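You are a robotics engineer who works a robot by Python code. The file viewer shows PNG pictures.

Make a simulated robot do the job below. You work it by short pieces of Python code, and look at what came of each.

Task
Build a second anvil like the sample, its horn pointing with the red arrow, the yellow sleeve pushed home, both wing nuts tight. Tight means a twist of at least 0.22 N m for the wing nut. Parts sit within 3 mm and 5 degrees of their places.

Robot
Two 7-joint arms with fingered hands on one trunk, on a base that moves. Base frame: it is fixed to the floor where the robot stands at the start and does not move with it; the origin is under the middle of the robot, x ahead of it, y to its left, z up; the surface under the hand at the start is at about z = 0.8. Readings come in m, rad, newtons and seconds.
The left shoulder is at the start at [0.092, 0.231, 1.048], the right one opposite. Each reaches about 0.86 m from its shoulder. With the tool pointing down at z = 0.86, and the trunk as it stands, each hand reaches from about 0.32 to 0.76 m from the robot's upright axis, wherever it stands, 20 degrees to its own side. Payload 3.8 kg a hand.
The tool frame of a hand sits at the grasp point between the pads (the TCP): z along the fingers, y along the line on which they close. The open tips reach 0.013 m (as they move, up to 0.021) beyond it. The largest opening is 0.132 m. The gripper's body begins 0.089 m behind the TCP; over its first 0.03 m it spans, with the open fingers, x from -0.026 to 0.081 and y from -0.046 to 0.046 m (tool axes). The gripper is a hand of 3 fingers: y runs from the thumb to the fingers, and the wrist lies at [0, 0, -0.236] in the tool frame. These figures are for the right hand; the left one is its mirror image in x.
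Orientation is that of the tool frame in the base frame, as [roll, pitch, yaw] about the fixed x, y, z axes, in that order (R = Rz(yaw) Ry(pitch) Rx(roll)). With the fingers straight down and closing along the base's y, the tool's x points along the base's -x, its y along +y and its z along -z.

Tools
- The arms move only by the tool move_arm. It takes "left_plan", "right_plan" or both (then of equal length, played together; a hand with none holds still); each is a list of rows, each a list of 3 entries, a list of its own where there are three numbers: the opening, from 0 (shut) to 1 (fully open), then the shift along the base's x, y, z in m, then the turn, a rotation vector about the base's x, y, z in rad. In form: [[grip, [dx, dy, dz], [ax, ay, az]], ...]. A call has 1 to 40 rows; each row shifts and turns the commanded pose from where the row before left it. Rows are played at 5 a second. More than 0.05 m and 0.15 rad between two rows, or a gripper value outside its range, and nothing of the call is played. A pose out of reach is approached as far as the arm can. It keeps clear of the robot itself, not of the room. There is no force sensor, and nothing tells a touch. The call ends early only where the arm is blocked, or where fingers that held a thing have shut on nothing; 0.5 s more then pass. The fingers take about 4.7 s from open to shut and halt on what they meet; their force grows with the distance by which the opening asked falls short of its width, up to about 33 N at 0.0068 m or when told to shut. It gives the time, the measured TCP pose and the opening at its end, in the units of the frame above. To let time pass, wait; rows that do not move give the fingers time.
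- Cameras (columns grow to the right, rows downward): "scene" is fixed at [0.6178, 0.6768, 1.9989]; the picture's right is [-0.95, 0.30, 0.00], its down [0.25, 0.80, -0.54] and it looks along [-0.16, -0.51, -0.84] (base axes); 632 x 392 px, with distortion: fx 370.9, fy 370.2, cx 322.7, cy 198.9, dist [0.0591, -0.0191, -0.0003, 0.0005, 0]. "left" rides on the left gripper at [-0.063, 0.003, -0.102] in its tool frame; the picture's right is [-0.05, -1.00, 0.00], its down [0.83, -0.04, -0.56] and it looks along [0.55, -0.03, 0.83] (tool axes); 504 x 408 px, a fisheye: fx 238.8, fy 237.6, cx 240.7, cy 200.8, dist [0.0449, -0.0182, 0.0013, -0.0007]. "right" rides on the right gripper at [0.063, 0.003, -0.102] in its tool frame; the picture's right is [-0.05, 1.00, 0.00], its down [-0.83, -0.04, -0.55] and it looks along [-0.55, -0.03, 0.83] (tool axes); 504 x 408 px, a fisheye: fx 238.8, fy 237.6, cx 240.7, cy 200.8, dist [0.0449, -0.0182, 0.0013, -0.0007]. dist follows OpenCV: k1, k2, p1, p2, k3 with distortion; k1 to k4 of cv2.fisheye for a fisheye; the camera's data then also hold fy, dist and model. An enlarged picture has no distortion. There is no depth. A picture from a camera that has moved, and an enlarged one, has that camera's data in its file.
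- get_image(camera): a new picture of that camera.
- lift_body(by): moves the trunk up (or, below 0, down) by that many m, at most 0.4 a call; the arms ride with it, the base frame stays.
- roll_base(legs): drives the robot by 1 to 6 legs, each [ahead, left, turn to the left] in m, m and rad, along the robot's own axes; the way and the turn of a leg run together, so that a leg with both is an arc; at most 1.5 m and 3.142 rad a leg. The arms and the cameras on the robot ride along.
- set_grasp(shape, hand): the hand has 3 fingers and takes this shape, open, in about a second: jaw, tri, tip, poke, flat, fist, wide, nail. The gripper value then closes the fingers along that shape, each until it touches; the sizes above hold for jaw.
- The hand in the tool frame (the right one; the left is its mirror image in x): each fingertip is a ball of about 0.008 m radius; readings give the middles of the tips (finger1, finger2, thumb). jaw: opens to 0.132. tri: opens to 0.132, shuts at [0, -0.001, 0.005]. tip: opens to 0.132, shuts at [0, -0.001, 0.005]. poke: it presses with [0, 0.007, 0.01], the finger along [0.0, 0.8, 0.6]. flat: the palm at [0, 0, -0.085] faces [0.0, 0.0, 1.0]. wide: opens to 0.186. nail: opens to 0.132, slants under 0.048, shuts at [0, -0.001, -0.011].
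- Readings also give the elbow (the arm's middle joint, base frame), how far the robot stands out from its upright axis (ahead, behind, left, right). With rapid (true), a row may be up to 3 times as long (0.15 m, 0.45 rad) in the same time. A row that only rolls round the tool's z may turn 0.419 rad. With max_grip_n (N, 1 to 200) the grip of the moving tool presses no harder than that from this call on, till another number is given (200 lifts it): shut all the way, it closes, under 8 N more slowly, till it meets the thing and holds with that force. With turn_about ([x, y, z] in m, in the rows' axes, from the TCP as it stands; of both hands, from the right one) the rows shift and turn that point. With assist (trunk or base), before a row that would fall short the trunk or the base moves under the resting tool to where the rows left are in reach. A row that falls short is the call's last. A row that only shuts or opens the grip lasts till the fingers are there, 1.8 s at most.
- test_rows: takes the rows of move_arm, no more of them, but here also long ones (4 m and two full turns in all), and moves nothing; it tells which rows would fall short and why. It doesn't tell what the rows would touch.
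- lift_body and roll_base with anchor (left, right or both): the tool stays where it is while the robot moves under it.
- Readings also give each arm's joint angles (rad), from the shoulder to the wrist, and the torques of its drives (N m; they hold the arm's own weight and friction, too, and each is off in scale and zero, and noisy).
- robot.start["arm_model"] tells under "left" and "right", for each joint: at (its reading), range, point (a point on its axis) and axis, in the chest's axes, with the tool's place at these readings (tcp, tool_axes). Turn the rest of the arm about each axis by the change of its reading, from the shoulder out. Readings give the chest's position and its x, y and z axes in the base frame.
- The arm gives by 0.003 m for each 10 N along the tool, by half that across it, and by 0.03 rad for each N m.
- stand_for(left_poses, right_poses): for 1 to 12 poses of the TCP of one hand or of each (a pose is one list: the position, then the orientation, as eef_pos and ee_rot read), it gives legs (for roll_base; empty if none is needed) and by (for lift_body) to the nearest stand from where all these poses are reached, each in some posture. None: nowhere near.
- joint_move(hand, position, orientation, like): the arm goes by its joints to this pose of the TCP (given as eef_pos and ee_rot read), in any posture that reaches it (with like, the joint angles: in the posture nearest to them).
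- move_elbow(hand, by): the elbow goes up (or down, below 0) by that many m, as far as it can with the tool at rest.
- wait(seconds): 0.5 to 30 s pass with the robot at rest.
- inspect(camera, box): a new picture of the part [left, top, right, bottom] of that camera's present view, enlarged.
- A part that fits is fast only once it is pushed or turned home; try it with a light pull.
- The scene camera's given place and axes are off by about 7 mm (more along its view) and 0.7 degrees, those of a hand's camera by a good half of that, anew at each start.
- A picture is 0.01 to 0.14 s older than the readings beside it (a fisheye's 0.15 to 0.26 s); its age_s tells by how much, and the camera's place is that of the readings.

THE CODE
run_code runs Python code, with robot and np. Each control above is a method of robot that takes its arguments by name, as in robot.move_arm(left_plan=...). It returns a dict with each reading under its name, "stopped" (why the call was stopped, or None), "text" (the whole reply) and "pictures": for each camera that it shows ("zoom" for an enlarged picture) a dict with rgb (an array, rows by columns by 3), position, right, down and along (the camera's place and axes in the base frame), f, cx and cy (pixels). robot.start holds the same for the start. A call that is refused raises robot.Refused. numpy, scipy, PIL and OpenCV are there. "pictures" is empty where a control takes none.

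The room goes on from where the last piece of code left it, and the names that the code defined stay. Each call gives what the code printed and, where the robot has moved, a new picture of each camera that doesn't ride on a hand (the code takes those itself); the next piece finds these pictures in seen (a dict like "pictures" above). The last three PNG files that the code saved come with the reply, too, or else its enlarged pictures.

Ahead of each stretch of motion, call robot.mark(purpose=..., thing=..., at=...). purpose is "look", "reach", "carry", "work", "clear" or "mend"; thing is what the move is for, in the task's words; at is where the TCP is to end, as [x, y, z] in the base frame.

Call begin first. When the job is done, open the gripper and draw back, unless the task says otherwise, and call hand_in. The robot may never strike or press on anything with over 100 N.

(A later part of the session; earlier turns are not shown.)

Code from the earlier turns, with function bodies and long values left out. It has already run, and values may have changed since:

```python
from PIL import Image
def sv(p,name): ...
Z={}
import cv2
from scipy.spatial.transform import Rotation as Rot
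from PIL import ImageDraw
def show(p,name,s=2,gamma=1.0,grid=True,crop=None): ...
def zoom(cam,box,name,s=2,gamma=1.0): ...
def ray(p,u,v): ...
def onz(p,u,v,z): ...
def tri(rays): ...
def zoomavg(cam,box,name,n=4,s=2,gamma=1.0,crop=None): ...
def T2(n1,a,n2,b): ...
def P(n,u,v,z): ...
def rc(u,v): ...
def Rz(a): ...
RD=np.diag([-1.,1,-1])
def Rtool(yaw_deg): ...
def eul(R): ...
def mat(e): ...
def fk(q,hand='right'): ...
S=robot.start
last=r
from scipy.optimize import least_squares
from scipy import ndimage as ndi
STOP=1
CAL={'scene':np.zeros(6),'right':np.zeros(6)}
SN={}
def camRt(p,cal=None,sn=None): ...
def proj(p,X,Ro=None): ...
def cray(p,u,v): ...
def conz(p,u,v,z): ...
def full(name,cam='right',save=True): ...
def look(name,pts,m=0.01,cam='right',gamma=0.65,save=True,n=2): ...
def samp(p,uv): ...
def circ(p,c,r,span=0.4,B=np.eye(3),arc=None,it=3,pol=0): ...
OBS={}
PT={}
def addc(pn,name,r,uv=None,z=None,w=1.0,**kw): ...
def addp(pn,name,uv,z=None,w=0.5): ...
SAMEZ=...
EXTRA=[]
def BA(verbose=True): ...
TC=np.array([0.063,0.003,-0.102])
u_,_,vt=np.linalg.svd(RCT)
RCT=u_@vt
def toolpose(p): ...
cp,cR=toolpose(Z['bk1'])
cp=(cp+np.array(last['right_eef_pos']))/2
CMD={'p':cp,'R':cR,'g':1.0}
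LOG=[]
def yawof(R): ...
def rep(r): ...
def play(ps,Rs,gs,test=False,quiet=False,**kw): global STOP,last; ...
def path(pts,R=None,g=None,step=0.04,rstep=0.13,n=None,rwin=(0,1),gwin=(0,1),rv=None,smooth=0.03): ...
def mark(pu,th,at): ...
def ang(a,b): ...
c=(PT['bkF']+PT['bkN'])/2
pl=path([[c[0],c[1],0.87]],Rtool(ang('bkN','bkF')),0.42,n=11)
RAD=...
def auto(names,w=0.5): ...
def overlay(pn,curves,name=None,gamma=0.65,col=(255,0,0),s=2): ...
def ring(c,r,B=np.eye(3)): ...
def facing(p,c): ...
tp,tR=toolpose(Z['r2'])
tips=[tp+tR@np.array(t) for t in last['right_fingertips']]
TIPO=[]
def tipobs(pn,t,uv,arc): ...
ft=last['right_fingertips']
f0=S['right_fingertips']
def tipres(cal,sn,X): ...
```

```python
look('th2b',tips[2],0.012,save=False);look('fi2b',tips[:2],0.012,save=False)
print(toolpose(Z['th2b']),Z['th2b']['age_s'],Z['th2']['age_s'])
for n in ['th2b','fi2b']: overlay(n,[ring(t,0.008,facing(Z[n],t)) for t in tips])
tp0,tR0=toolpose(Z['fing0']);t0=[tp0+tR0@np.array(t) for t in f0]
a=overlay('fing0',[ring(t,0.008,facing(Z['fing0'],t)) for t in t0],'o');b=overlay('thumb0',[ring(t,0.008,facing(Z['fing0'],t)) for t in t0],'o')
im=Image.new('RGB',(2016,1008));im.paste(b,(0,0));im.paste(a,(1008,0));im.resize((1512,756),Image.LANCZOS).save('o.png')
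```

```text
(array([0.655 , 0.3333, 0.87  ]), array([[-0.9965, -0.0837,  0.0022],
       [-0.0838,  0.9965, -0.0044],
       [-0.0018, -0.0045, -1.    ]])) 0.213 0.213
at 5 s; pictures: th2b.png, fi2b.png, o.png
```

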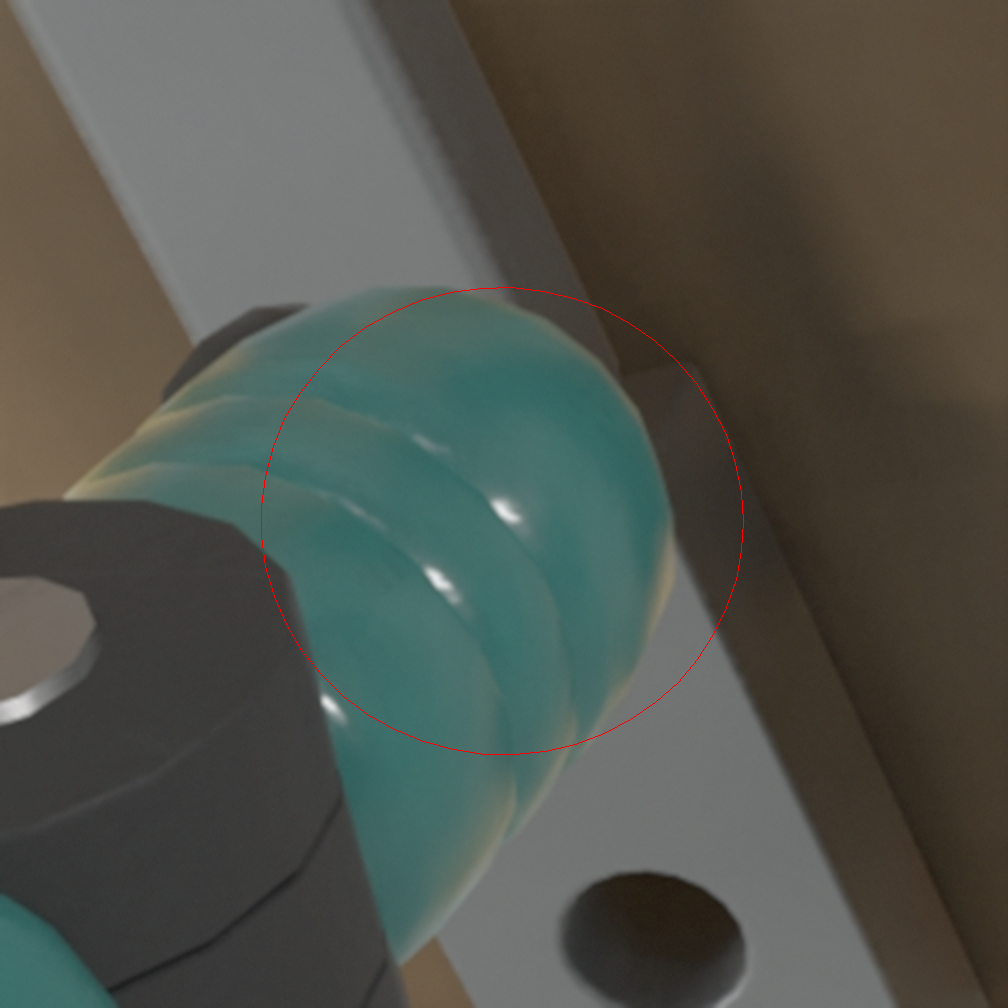

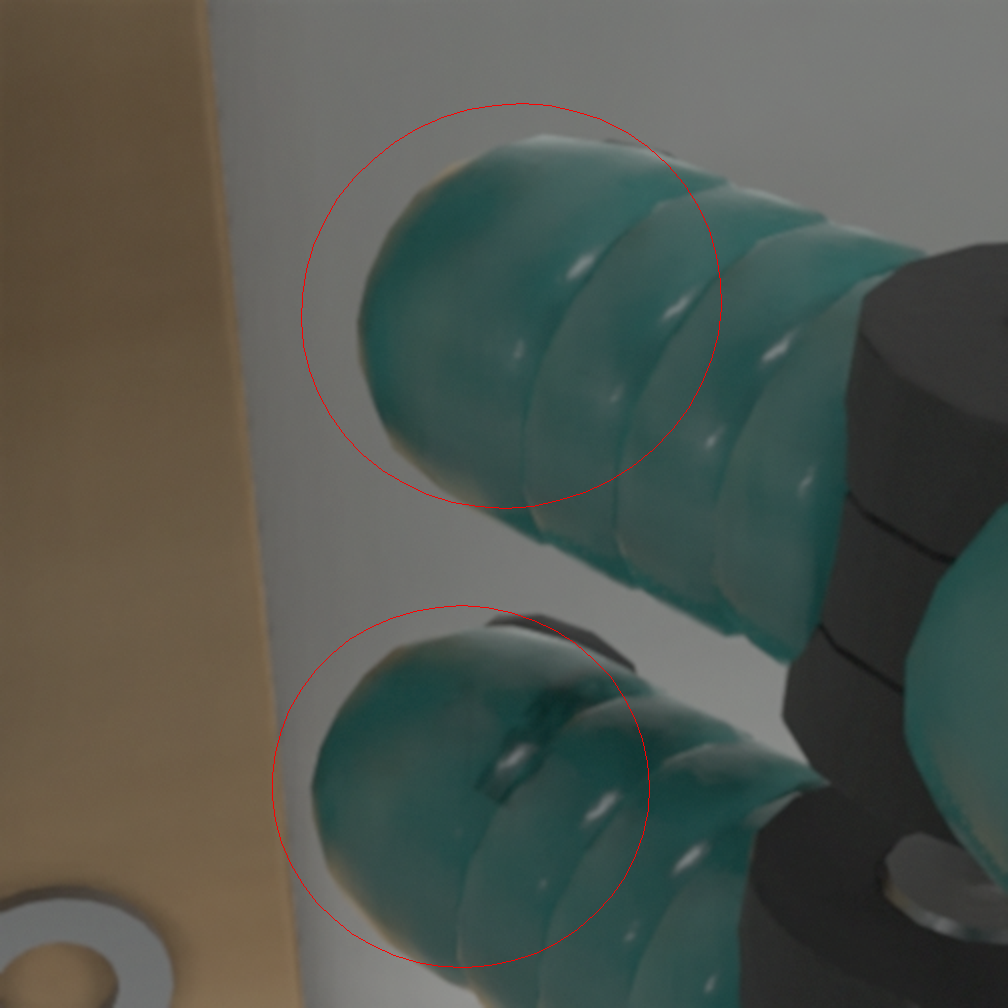

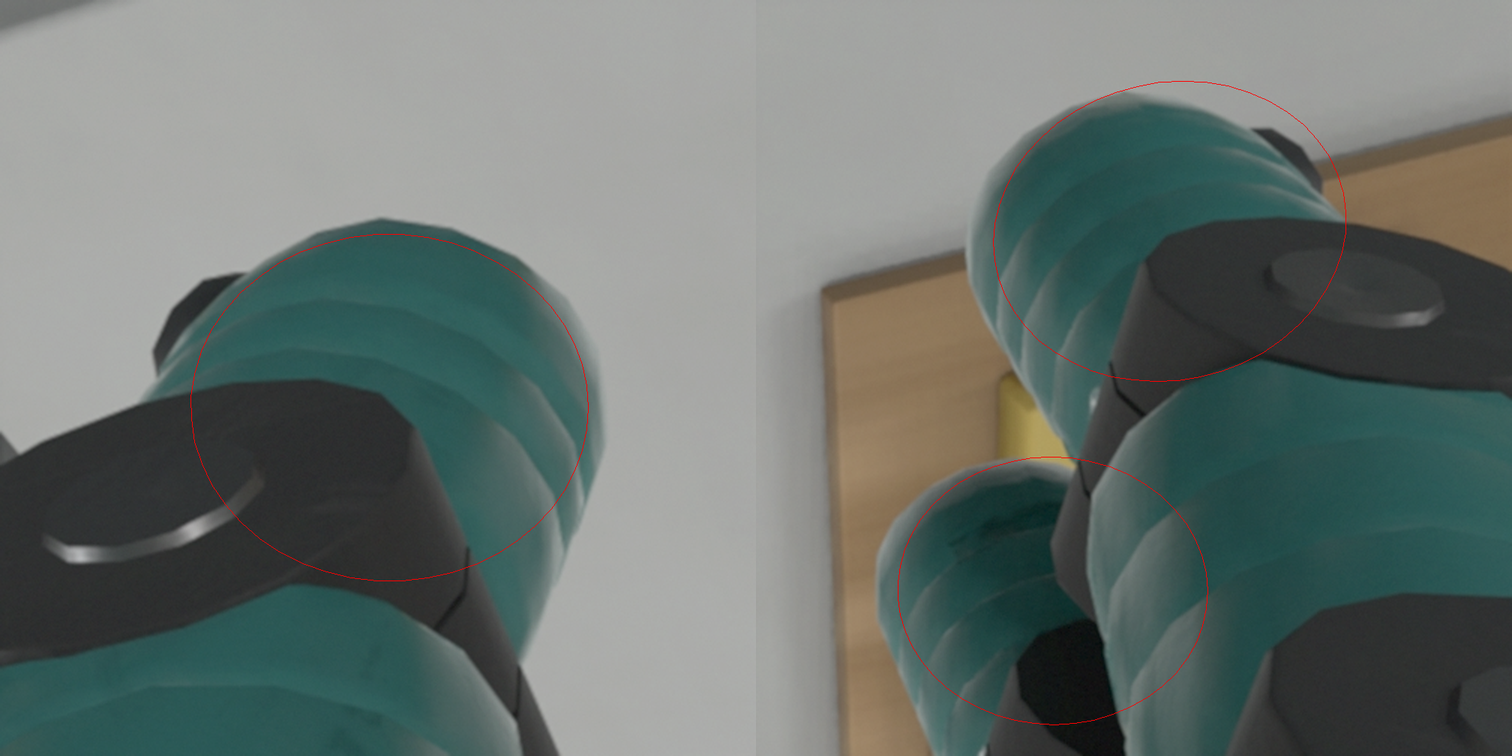

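```python
TIPO[:]=TIPO[3:];BA(False)
c=(PT['bkF']+PT['bkN'])/2;print(c,ang('bkN','bkF'),np.linalg.norm(PT['bkF']-PT['bkN']))
def cat(pl,g=None,n=1):
    ps,Rs,gs=pl;g=gs[-1] if g is None else g
    return np.vstack([ps]+[ps[-1]]*n),list(Rs)+[Rs[-1]]*n,np.r_[gs,[g]*n]
tg=np.array([0.6495,0.330,0.826])
mark('reach','black block',tg)
play(*cat(path([tg],Rtool(4.7),0.36,step=0.015),0.0))
def settle():
    global last
    last=robot.wait(seconds=0.5);rep(last)
full('r3');look('bk3N',PT['bkN'],0.012);look('bk3F',PT['bkF'],0.012);print(toolpose(Z['r3']))
```

```text
cost 18.58912575789084 221 
scene [ 1.0581 -2.3914  1.4331  8.4481  5.2146 -8.0801] 
right [  0.2913  -1.8784  -4.864    2.5773 -10.8215  -0.5411] +- [0.3431 0.2906 0.4386 1.3034 1.3726 1.447 ]
[0.6492 0.3303 0.831 ] 4.646907046687664 0.06591281401466535
t 8.0 stopped None | pos [0.6499 0.3303 0.8252] err mm [ 0.4  0.3 -0.8] rot err mrad [-6. -0.  3.] yaw 4.8 w 0.0273
   q [2.185, 1.124, -1.543, 1.85, 1.763, -1.412, 0.278] tau [14.85, 4.62, 7.88, -0.73, -0.16, 0.25, 0.11] tips [[0.0124, 0.0197, 0.0048], [-0.0113, 0.0199, 0.0046], [0.0, -0.0202, 0.0026]]
(array([0.6503, 0.3313, 0.8248]), array([[-0.9965, -0.0841,  0.0016],
       [-0.0841,  0.9964, -0.006 ],
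       [-0.001 , -0.0061, -1.    ]]))
at 8 s; pictures: scene, r3.png, bk3N.png, bk3F.png
```

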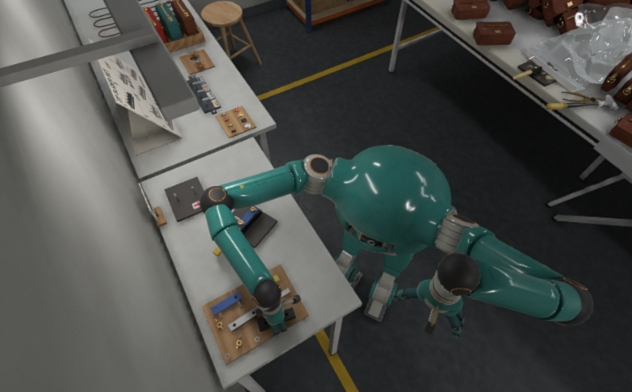

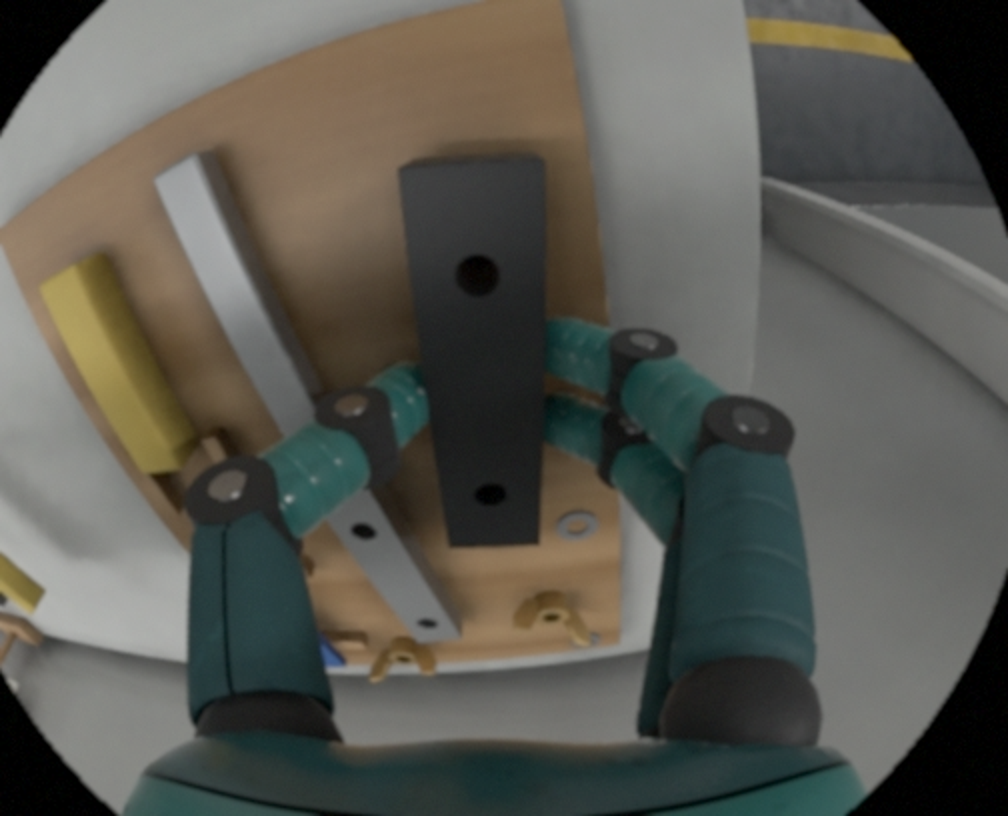

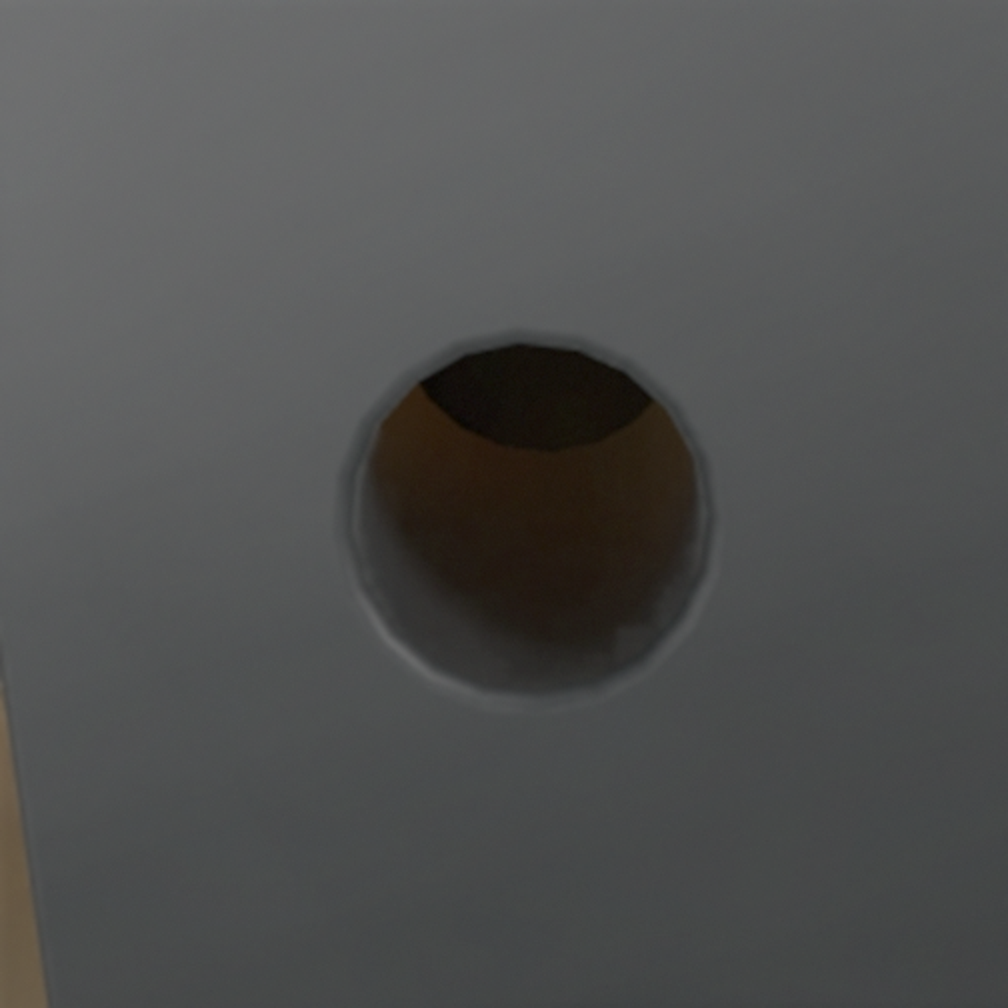

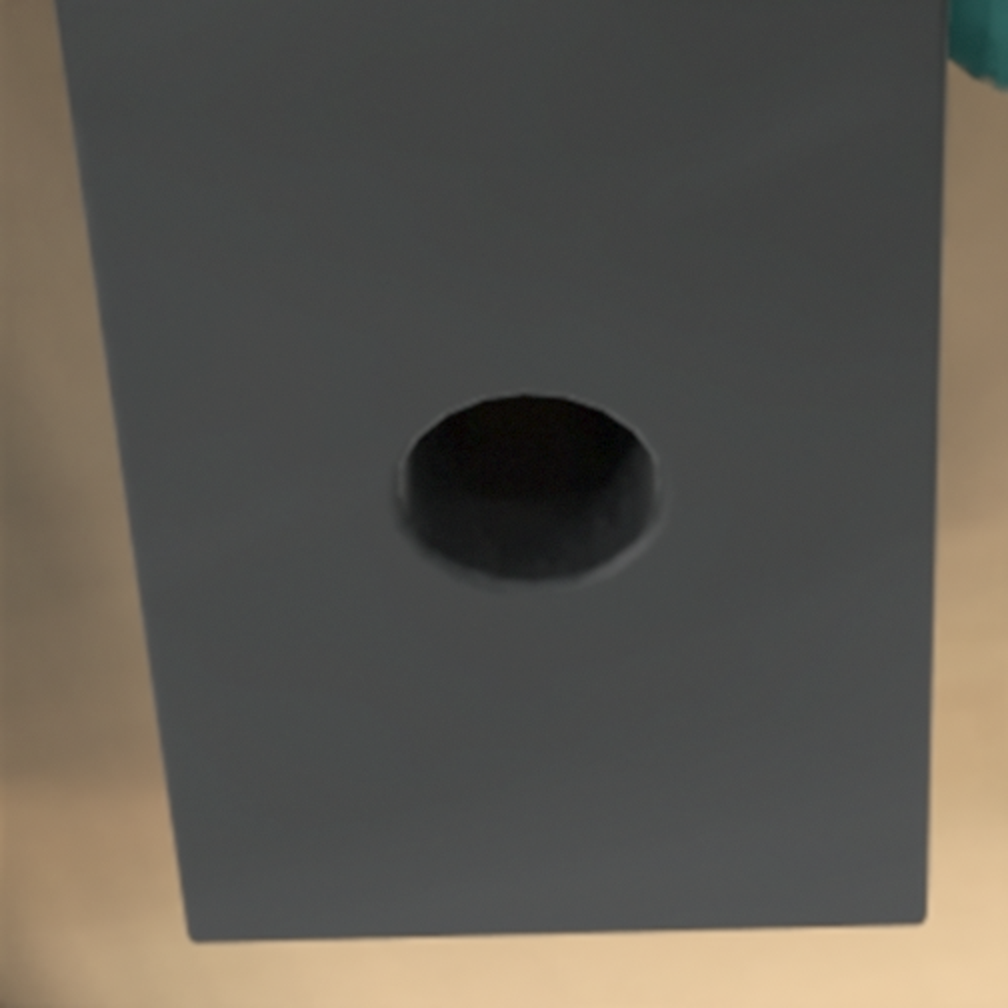

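```python
auto(['barN','barF','w1','n1','n2']);BA(False)
def seg(a,b,n=20,lo=0.08,hi=0.92):
    a=np.array(a,float);b=np.array(b,float);t=np.linspace(lo,hi,n)[:,None];return a+(b-a)*t
def arc(c,r,a0=0,a1=360,n=36):
    a=np.radians(np.linspace(a0,a1,n));return np.array(c,float)+r*np.stack([np.cos(a),np.sin(a),0*a],1)
def edgefit(views,model,t,R,d0=(),dsd=(),ranges=(2.0,1.0,0.5,0.35),psd=(.01,.01,.01,.2,.2,.2),mask=None,pr=True,thr=0.004):
    t0=np.array(t,float);R0=R;x=np.r_[np.zeros(6),d0].astype(float);xp=x.copy();sd=np.r_[psd,dsd]
    def W(x): 
        Rm=R0@Rot.from_rotvec(x[3:6]).as_matrix();return [C@Rm.T+t0+R0@x[:3] for C in model(x[6:])]
    for rg in ranges:
        Cs=W(x);X=np.vstack(Cs);Tn=np.vstack([np.gradient(C,axis=0) for C in Cs]);Tn/=np.linalg.norm(Tn,axis=1)[:,None];M=[]
        for pn in views:
            p=Z[pn];Ro=camRt(p);uv=proj(p,X,Ro);tt=proj(p,X+Tn*1e-4,Ro)-uv;tt/=np.linalg.norm(tt,axis=1)[:,None];nn=np.stack([-tt[:,1],tt[:,0]],1)
            ppm=p['f']/((X-Ro[1])@Ro[0][:,2])/1e3;H,Wd=p['rgb'].shape[:2]
            ok=(uv[:,0]>6)&(uv[:,0]<Wd-7)&(uv[:,1]>6)&(uv[:,1]<H-7)
            s=np.linspace(-1,1,61)[None,:]*np.maximum(rg*ppm,2.0)[:,None]
            I=samp(p,uv[:,None,:]+nn[:,None,:]*s[...,None])
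            teal=((I[...,1]-I[...,0])>0.08)&(I[...,1]>I[...,2]-0.03)
            ok&=~teal.any(1)
            g=np.linalg.norm(ndi.gaussian_filter1d(I,3,axis=1,order=1,mode='nearest'),axis=2)/(s[:,1]-s[:,0])[:,None]
            j=g.argmax(1);ii=np.arange(len(j));ok&=(j>0)&(j<60)&(g[ii,j]>thr)
            M.append((p,Ro,ok,(uv+nn*s[ii,j][:,None])[ok],nn[ok],ppm[ok]))
        def res(x):
            X=np.vstack(W(x))
            return np.concatenate([((proj(p,X[ok],Ro)-q)*nn).sum(1)/ppm/0.08 for p,Ro,ok,q,nn,ppm in M])
        w=np.ones(len(res(x)))
        for it in range(5):
            s=least_squares(lambda x:np.r_[res(x)*w,(x-xp)/sd],x,x_scale=sd);x=s.x;e=res(x);w=1/np.sqrt(1+(e/max(1.0,rg*2))**2)
    Rm=R0@Rot.from_rotvec(x[3:6]).as_matrix();tm=t0+R0@x[:3]
    if pr: print('fit t',tm,'rpy deg',np.round(np.degrees(eul(Rm)),2),'dims',np.round(x[6:]*1e3,2),'n',len(e),'med %.3f mm'%(np.median(abs(e))*0.08),'sd',np.round(np.sqrt(np.diag(np.linalg.inv(s.jac.T@s.jac)))[:6]*1e3,2))
    return dict(t=tm,R=Rm,d=x[6:],C=W(x))
def rect(x0,x1,w,z=0,n=24): return [seg([x0,-w/2,z],[x1,-w/2,z],n,0.03,0.97),seg([x0,w/2,z],[x1,w/2,z],n,0.03,0.97),seg([x0,-w/2,z],[x0,w/2,z],14),seg([x1,-w/2,z],[x1,w/2,z],14)]
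HS=0.033
def m_plate(d): return rect(-d[0]/2,d[0]/2,d[1])+[arc([s*HS,0,-0.0002],d[2]) for s in (-1,1)]
def tile(ims,name,w=756):
    n=len(ims);c=2 if n in(2,4) else min(n,3);im=Image.new('RGB',(w*c,w*((n+c-1)//c)))
    for i,a in enumerate(ims): im.paste(a.resize((w,int(w*a.size[1]/a.size[0])),Image.LANCZOS),(w*(i%c),w*(i//c)))
    im.save(name+'.png')
def ov(views,C,name='o',w=756):
    import os
    ims=[overlay(v,C,'_o') for v in views];os.remove('_o.png');tile(ims,name,w)
def inhand(F,pn):
    p=Z[pn];tp,tR=toolpose(p);s=SN.get(p['stop'],np.zeros(6));dR=Rot.from_rotvec(s[3:]).as_matrix()
    o=np.array(p['position']);tp=o+s[:3]+dR@(tp-o);tR=dR@tR
    t=tR.T@(F['t']-tp);R=tR.T@F['R'];print('in hand t mm',np.round(RD@t*1e3,2),'rpy',np.round(np.degrees(eul(RD@R)),2));return t,R
F0=edgefit(['bk1','t4','bk2N','bk2F'],m_plate,c,Rz(np.radians(4.65)),[0.115,0.029,0.0048],[.002,.002,.0003])
Rb=F0['R']
look('bk3a',[c+Rb@[-0.05,0,0],c+Rb@[-0.02,0,0]],0.018,save=False);look('bk3b',[c+Rb@[0.05,0,0],c+Rb@[0.02,0,0]],0.018,save=False)
F=edgefit(['bk3a','bk3b'],m_plate,c,Rb,F0['d'],[.002,.002,.0003]);HB=inhand(F,'bk3a')
ov(['bk3a','bk3b'],F['C'])
```

```text
barN_3 barN [530.2 485.8] [0.7124 0.29   0.8206] r 4.79 e 0.020
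barF_3 barF [523.1 475.8] [0.7746 0.3094 0.8206] r 4.69 e 0.069
w1_3 w1 [509.7 486.2] [0.7178 0.3677 0.8105] r 7.93 e 0.024
n1_3 n1 [521.1 496.5] [0.8194 0.294  0.8189] r 5.98 e 0.206
n2_3 n2 [511.8 478.2] [0.7698 0.3639 0.8189] r 4.21 e 0.017
cost 32.304357919465424 237 
scene [ 0.2384 -2.1962  0.8151  8.4988  5.9544 -8.7862] 
right [ 0.021  -1.7042 -4.8526  3.8721 -9.4102  0.2826] +- [0.3356 0.2818 0.4349 1.2075 1.3213 1.4299]
big n1_3 n1 3.919684659877489
fit t [0.6492 0.3306 0.8305] rpy deg [1.86 0.29 4.66] dims [116.06  29.96   4.83] n 414 med 0.067 mm sd [0.01 0.01 0.03 3.18 0.66 0.22]
fit t [0.649  0.3308 0.8309] rpy deg [0.1  0.75 4.67] dims [115.71  29.61   4.75] n 139 med 0.033 mm sd [0.05 0.01 0.09 3.16 1.05 0.36]
in hand t mm [-1.31 -0.26  5.67] rpy [ 0.39  0.79 -0.15]
at 8 s; pictures: o.png
```

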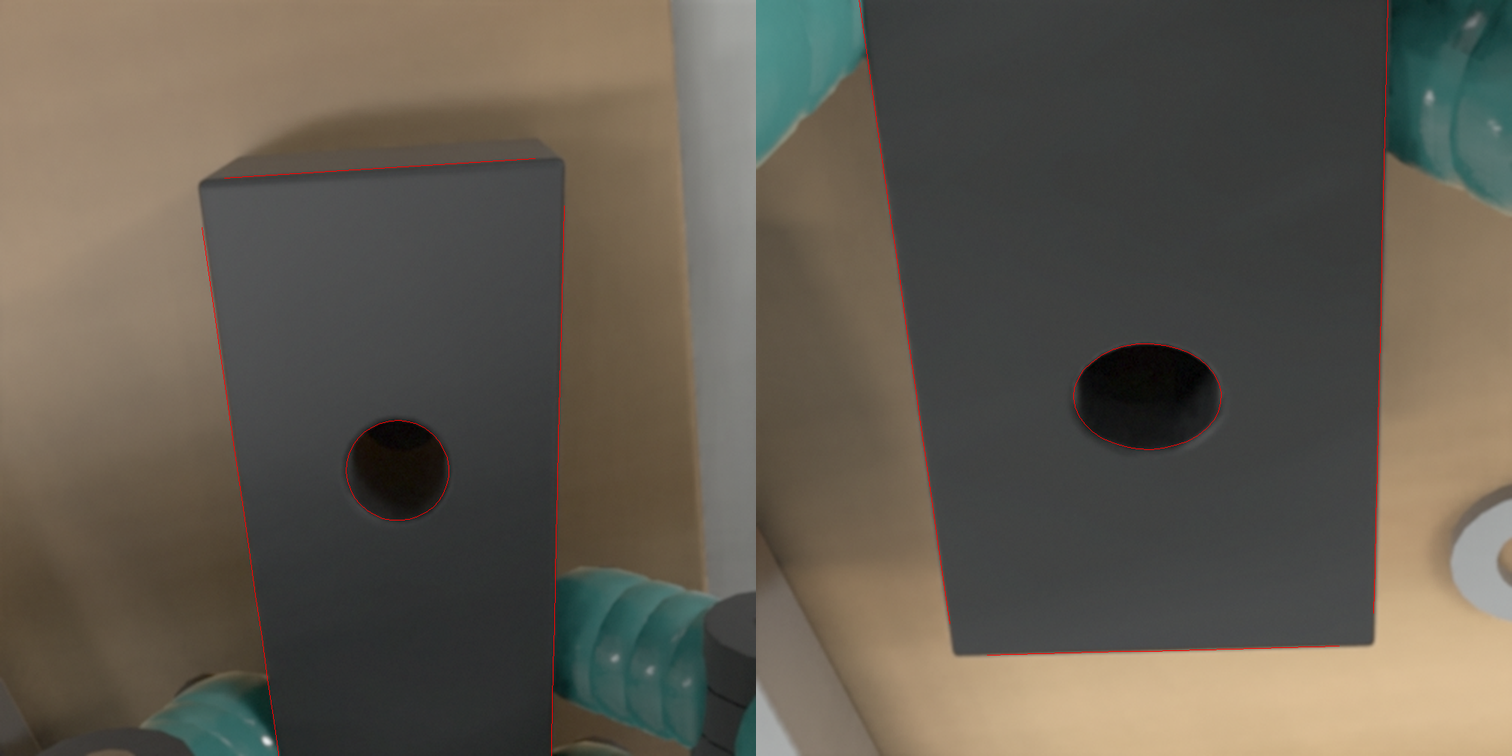

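```python
del OBS[('n1_3','n1')];BA(False);HB0=HB
sm=(PT['stN']+PT['stF'])/2;ya=ang('stN','stF');print(sm,ya)
Rs_=Rz(np.radians(ya));hv=sm+Rs_@[-0.025,0.035,0];hv[2]=0.897
p0=CMD['p']
pl=path([[p0[0],p0[1],0.87],[0.68,0.22,0.93],[0.80,-0.09,0.93],hv],Rtool(ya),step=0.042,rwin=(0.1,0.9),smooth=0.04)
play(*pl,test=True)
mark('carry','black block',[sm[0],sm[1],0.832])
play(*cat(pl))
full('r4');look('st4N',PT['stN'],0.012);look('st4F',PT['stF'],0.012);print(toolpose(Z['r4']))
```

```text
cost 21.15062528961871 235 
scene [ 0.9657 -3.0651 -0.021   7.8705  5.3579 -8.3382] 
right [  0.2561  -1.8458  -4.8278   2.7192 -10.6334  -0.5927] +- [0.3368 0.2824 0.4391 1.2122 1.3149 1.4333]
[ 0.8674 -0.2128  0.8623] 11.515521884806025
17 rows every row is in reach
right fingertips at the last pose, as now bent (base frame): [[0.82, -0.166, 0.892], [0.843, -0.161, 0.892], [0.84, -0.203, 0.894]]
t 12.0 stopped None | pos [ 0.8357 -0.1841  0.8966] err mm [-0.2 -0.6 -0.4] rot err mrad [4. 4. 2.] yaw 11.6 w 0.0271
   q [2.234, 2.393, -1.662, 1.667, 1.758, -1.684, -1.269] tau [0.13, -0.7, 9.45, -0.54, -0.12, 0.11, 0.05] tips [[0.0124, 0.0197, 0.0048], [-0.0113, 0.0199, 0.0046], [0.0, -0.0202, 0.0026]]
(array([ 0.8358, -0.1848,  0.8961]), array([[-0.98  , -0.199 , -0.0014],
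       [-0.199 ,  0.98  ,  0.0021],
       [ 0.0009,  0.0023, -1.    ]]))
at 12 s; pictures: scene, r4.png, st4N.png, st4F.png
```

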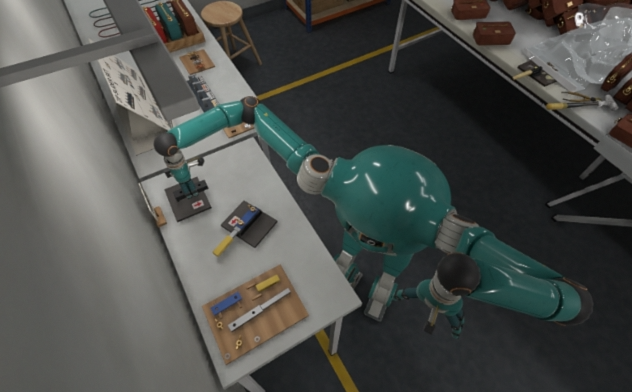

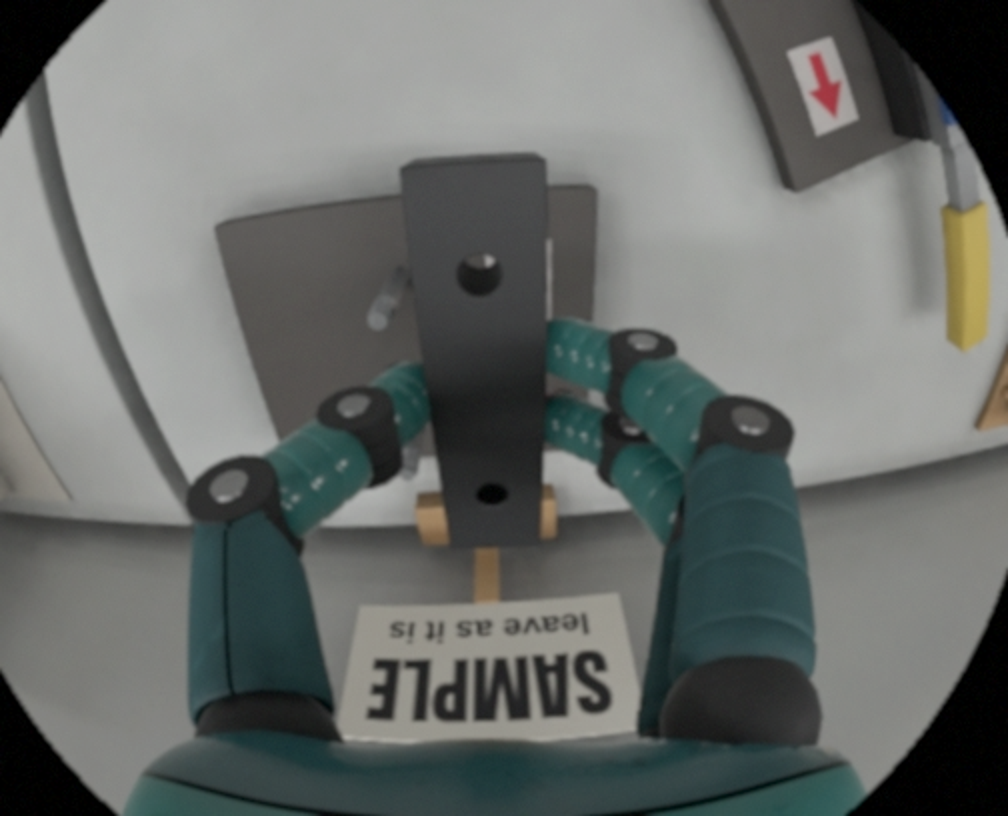

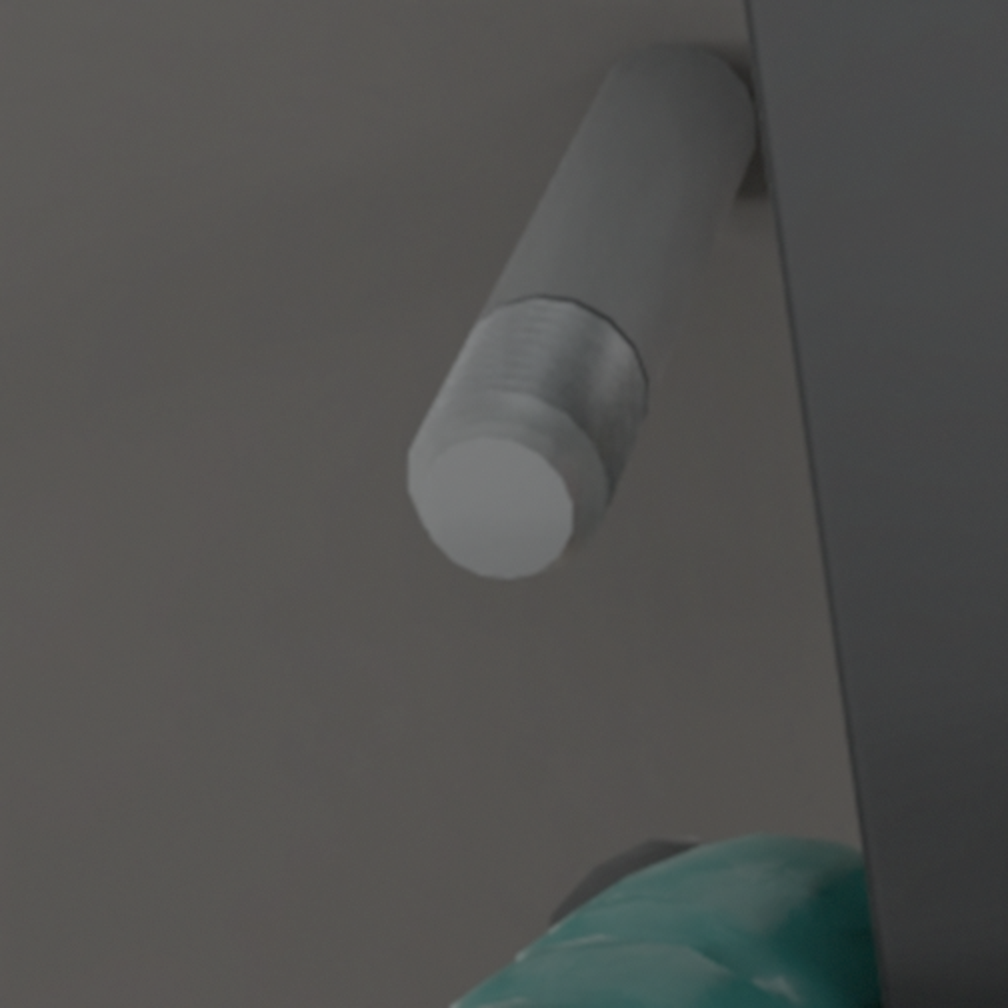

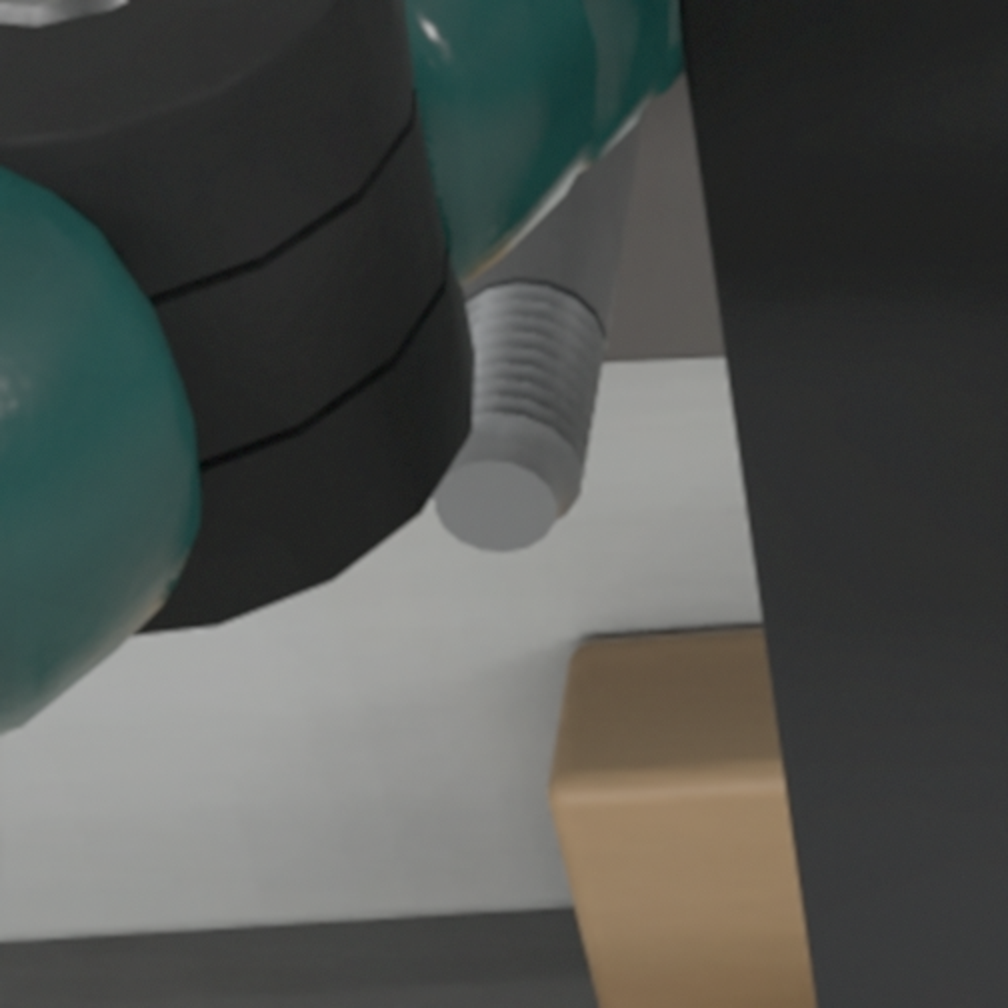

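```python
addc('st4N','stN',0.003,(497,507),w=0.6,span=0.2);addc('st4F','stF',0.003,(496,505),w=0.6,span=0.2)
def spacing(cal,sn,X): return np.array([(np.linalg.norm(X[a]-X[b])-0.066)/0.00005 for a,b in SAMEZ[:5]])
EXTRA[:]=[tipres,spacing];BA()
def held(H,pn):
    tp,tR=toolpose(Z[pn]);return tp+tR@H[0],tR@H[1]
c,Rb=held(HB,'r4')
look('bk4a',[c+Rb@[-0.05,0,0],c+Rb@[-0.02,0,0]],0.018,save=False);look('bk4b',[c+Rb@[0.05,0,0],c+Rb@[0.02,0,0]],0.018,save=False)
F=edgefit(['bk4a','bk4b'],m_plate,c,Rb,[0.1157,0.0296,0.00475],[.0002,.0002,.0003]);HB=inhand(F,'bk4a')
ov(['bk4a','bk4b'],F['C'])
print(ang('stN','stF'),last['right_elbow'])
p=zoom('right',[440,60,500,130],'sside',gamma=0.6)
```

```text
st4N stN [495.7 508.2] [ 0.8346 -0.22    0.8623] r 3.02 e 0.018
st4F stF [494.6 505.5] [ 0.8994 -0.2068  0.8623] r 3.02 e 0.026
cost 22.08391066106459 250 
scene [ 0.5441 -1.9753  0.3091  8.73    5.8391 -7.7467] 
right [  0.306   -1.8032  -4.8269   3.0708 -11.0796  -0.0679] +- [0.3134 0.2764 0.4339 1.1184 1.1362 1.0817]
0 [-0.06 -0.26 -0.24 -1.2   0.21 -1.41]
1 [-0.16  0.64 -0.1   0.89  0.48  1.16]
2 [ 0.2  -0.13 -0.08 -0.14  0.31  0.1 ]
3 [-0.02 -0.38  0.57 -0.05 -0.61 -0.34]
4 [ 0.05  0.21 -0.09  0.18  0.06  0.11]
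barF [0.7769 0.3086 0.8199] [0.4 0.4 0.6]
barN [0.7139 0.289  0.8199] [0.4 0.4 0.6]
bkF [0.6822 0.3331 0.8304] [0.4 0.4 0.6]
bkN [0.6164 0.3278 0.8304] [0.4 0.4 0.6]
blF [0.8215 0.2431 0.8209] [0.4 0.4 0.6]
blN [0.7582 0.2245 0.8209] [0.4 0.4 0.6]
l1 [ 0.8164 -0.1872  0.8149] [0.7 0.6 0.8]
l2 [ 0.8112 -0.1616  0.815 ] [0.7 0.7 0.9]
l3 [ 0.8485 -0.1542  0.8148] [0.7 0.6 0.8]
l4 [ 0.8538 -0.1797  0.815 ] [0.7 0.7 0.9]
n1 [0.8204 0.2934 0.8181] [0.5 0.4 0.6]
n2 [0.7723 0.3638 0.8181] [0.5 0.4 0.6]
sl1 [ 0.7092 -0.0823  0.8149] [0.5 0.5 0.8]
sl2 [ 0.7387 -0.0583  0.8151] [0.6 0.5 0.8]
sl3 [ 0.7223 -0.0383  0.815 ] [0.6 0.5 0.8]
snF [ 0.6919 -0.0179  0.8659] [0.4 0.4 0.6]
snR [ 0.6406 -0.0594  0.866 ] [0.4 0.4 0.6]
stF [ 0.8992 -0.2066  0.8623] [0.5 0.5 0.6]
stN [ 0.8346 -0.2198  0.8623] [0.5 0.5 0.6]
w1 [0.7195 0.3676 0.8097] [0.4 0.4 0.6]
w2 [0.8128 0.3881 0.8097] [0.5 0.4 0.6]
fit t [ 0.8334 -0.1848  0.9039] rpy deg [ 0.04  2.2  11.32] dims [116.68  29.17   4.81] n 137 med 0.072 mm sd [0.05 0.02 0.1  3.26 1.14 0.46]
in hand t mm [-2.48  0.26  7.84] rpy [-0.1   2.15 -0.17]
11.535921303981512 [0.5615, -0.3008, 1.0947]
at 12 s; pictures: o.png, sside.png
```

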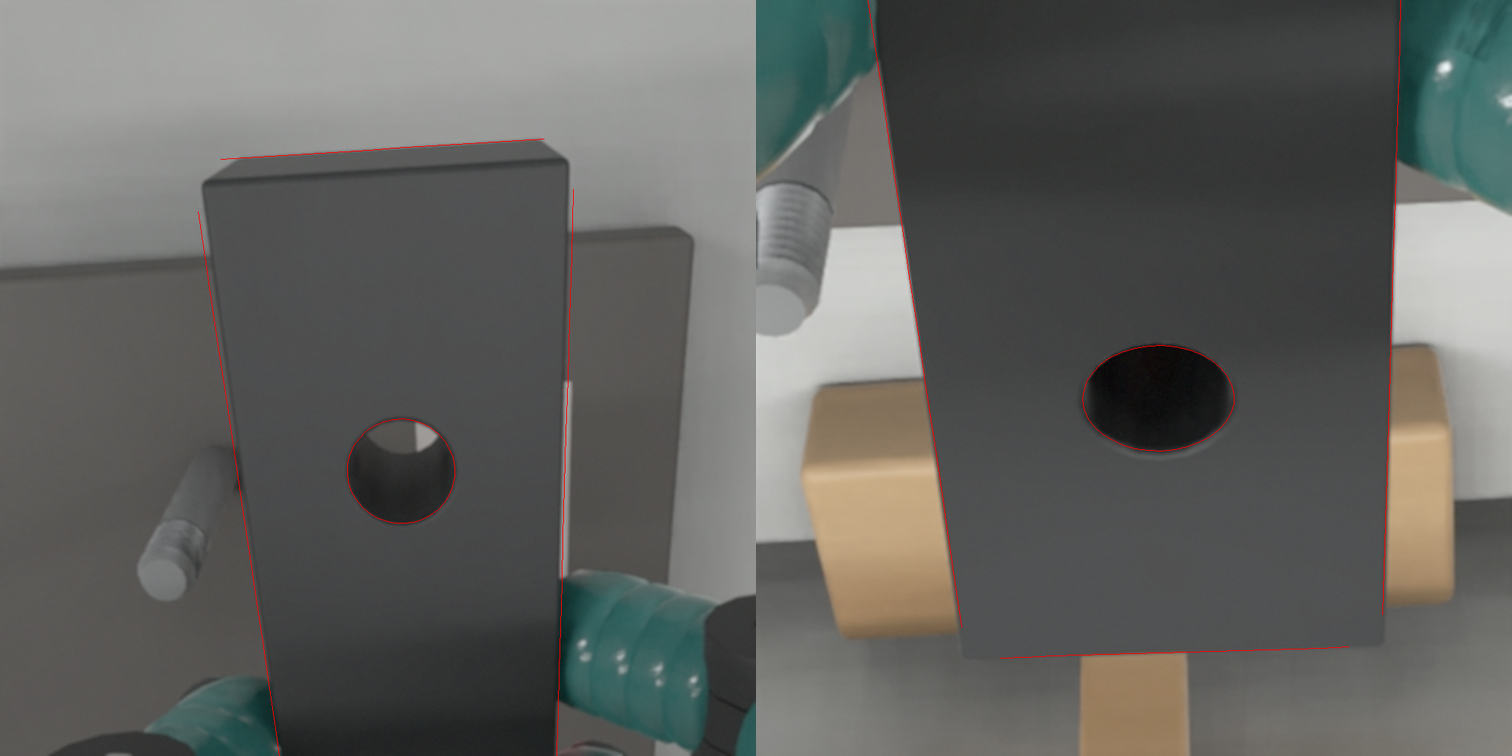

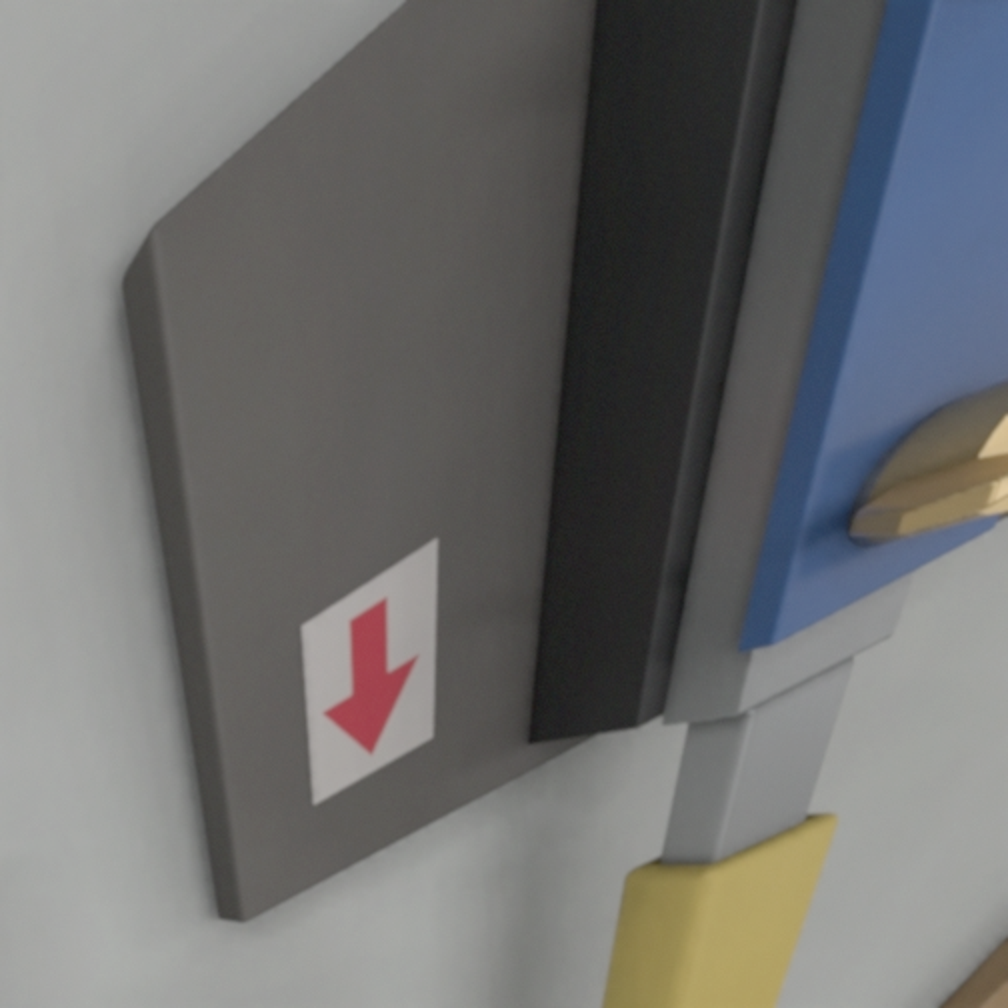

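```python
def hubov(pn,c,hs=(0,10,12),gamma=0.6):
    p=Z[pn];uv=proj(p,c-[0,0,0.005]);rr=int(np.linalg.norm(proj(p,c+[0.008,0,0])-proj(p,c))*1.4+np.linalg.norm(proj(p,c+[0,0.008,0])-proj(p,c))*1.4)
    s=378/rr
    a=np.asarray(p['rgb'],np.float32)/255;M=np.array([[s,0,378-s*uv[0]],[0,s,378-s*uv[1]]])
    im=Image.fromarray((np.clip(cv2.warpAffine(a,M,(756,756),flags=cv2.INTER_CUBIC),0,1)**gamma*255).astype(np.uint8));d=ImageDraw.Draw(im)
    for h,col in zip(hs,['red','lime','magenta']):
        for q in (proj(p,ring(c-[0,0,h/1e3],0.008))-uv)*s+378: d.ellipse([q[0]-1,q[1]-1,q[0]+1,q[1]+1],fill=col)
    return im
tile([hubov('a2',PT['snR']),hubov('c3',PT['snF']),hubov('blue1',PT['n1']),hubov('n2_3',PT['n2'])],'o',700)
p=zoom('right',[455,20,500,60],'sside2',gamma=0.6);print({k:v for k,v in p.items() if k!='rgb'})
```

```text
{'position': array([ 0.7736, -0.1946,  0.9982]), 'right': array([-0.1474,  0.989 ,  0.0024]), 'down': array([0.8243, 0.1216, 0.553 ]), 'along': array([ 0.5466,  0.0835, -0.8332]), 'f': 422.5, 'cx': -402.3, 'cy': 906.0, 'age_s': 0.214}
at 12 s; pictures: o.png, sside2.png
```

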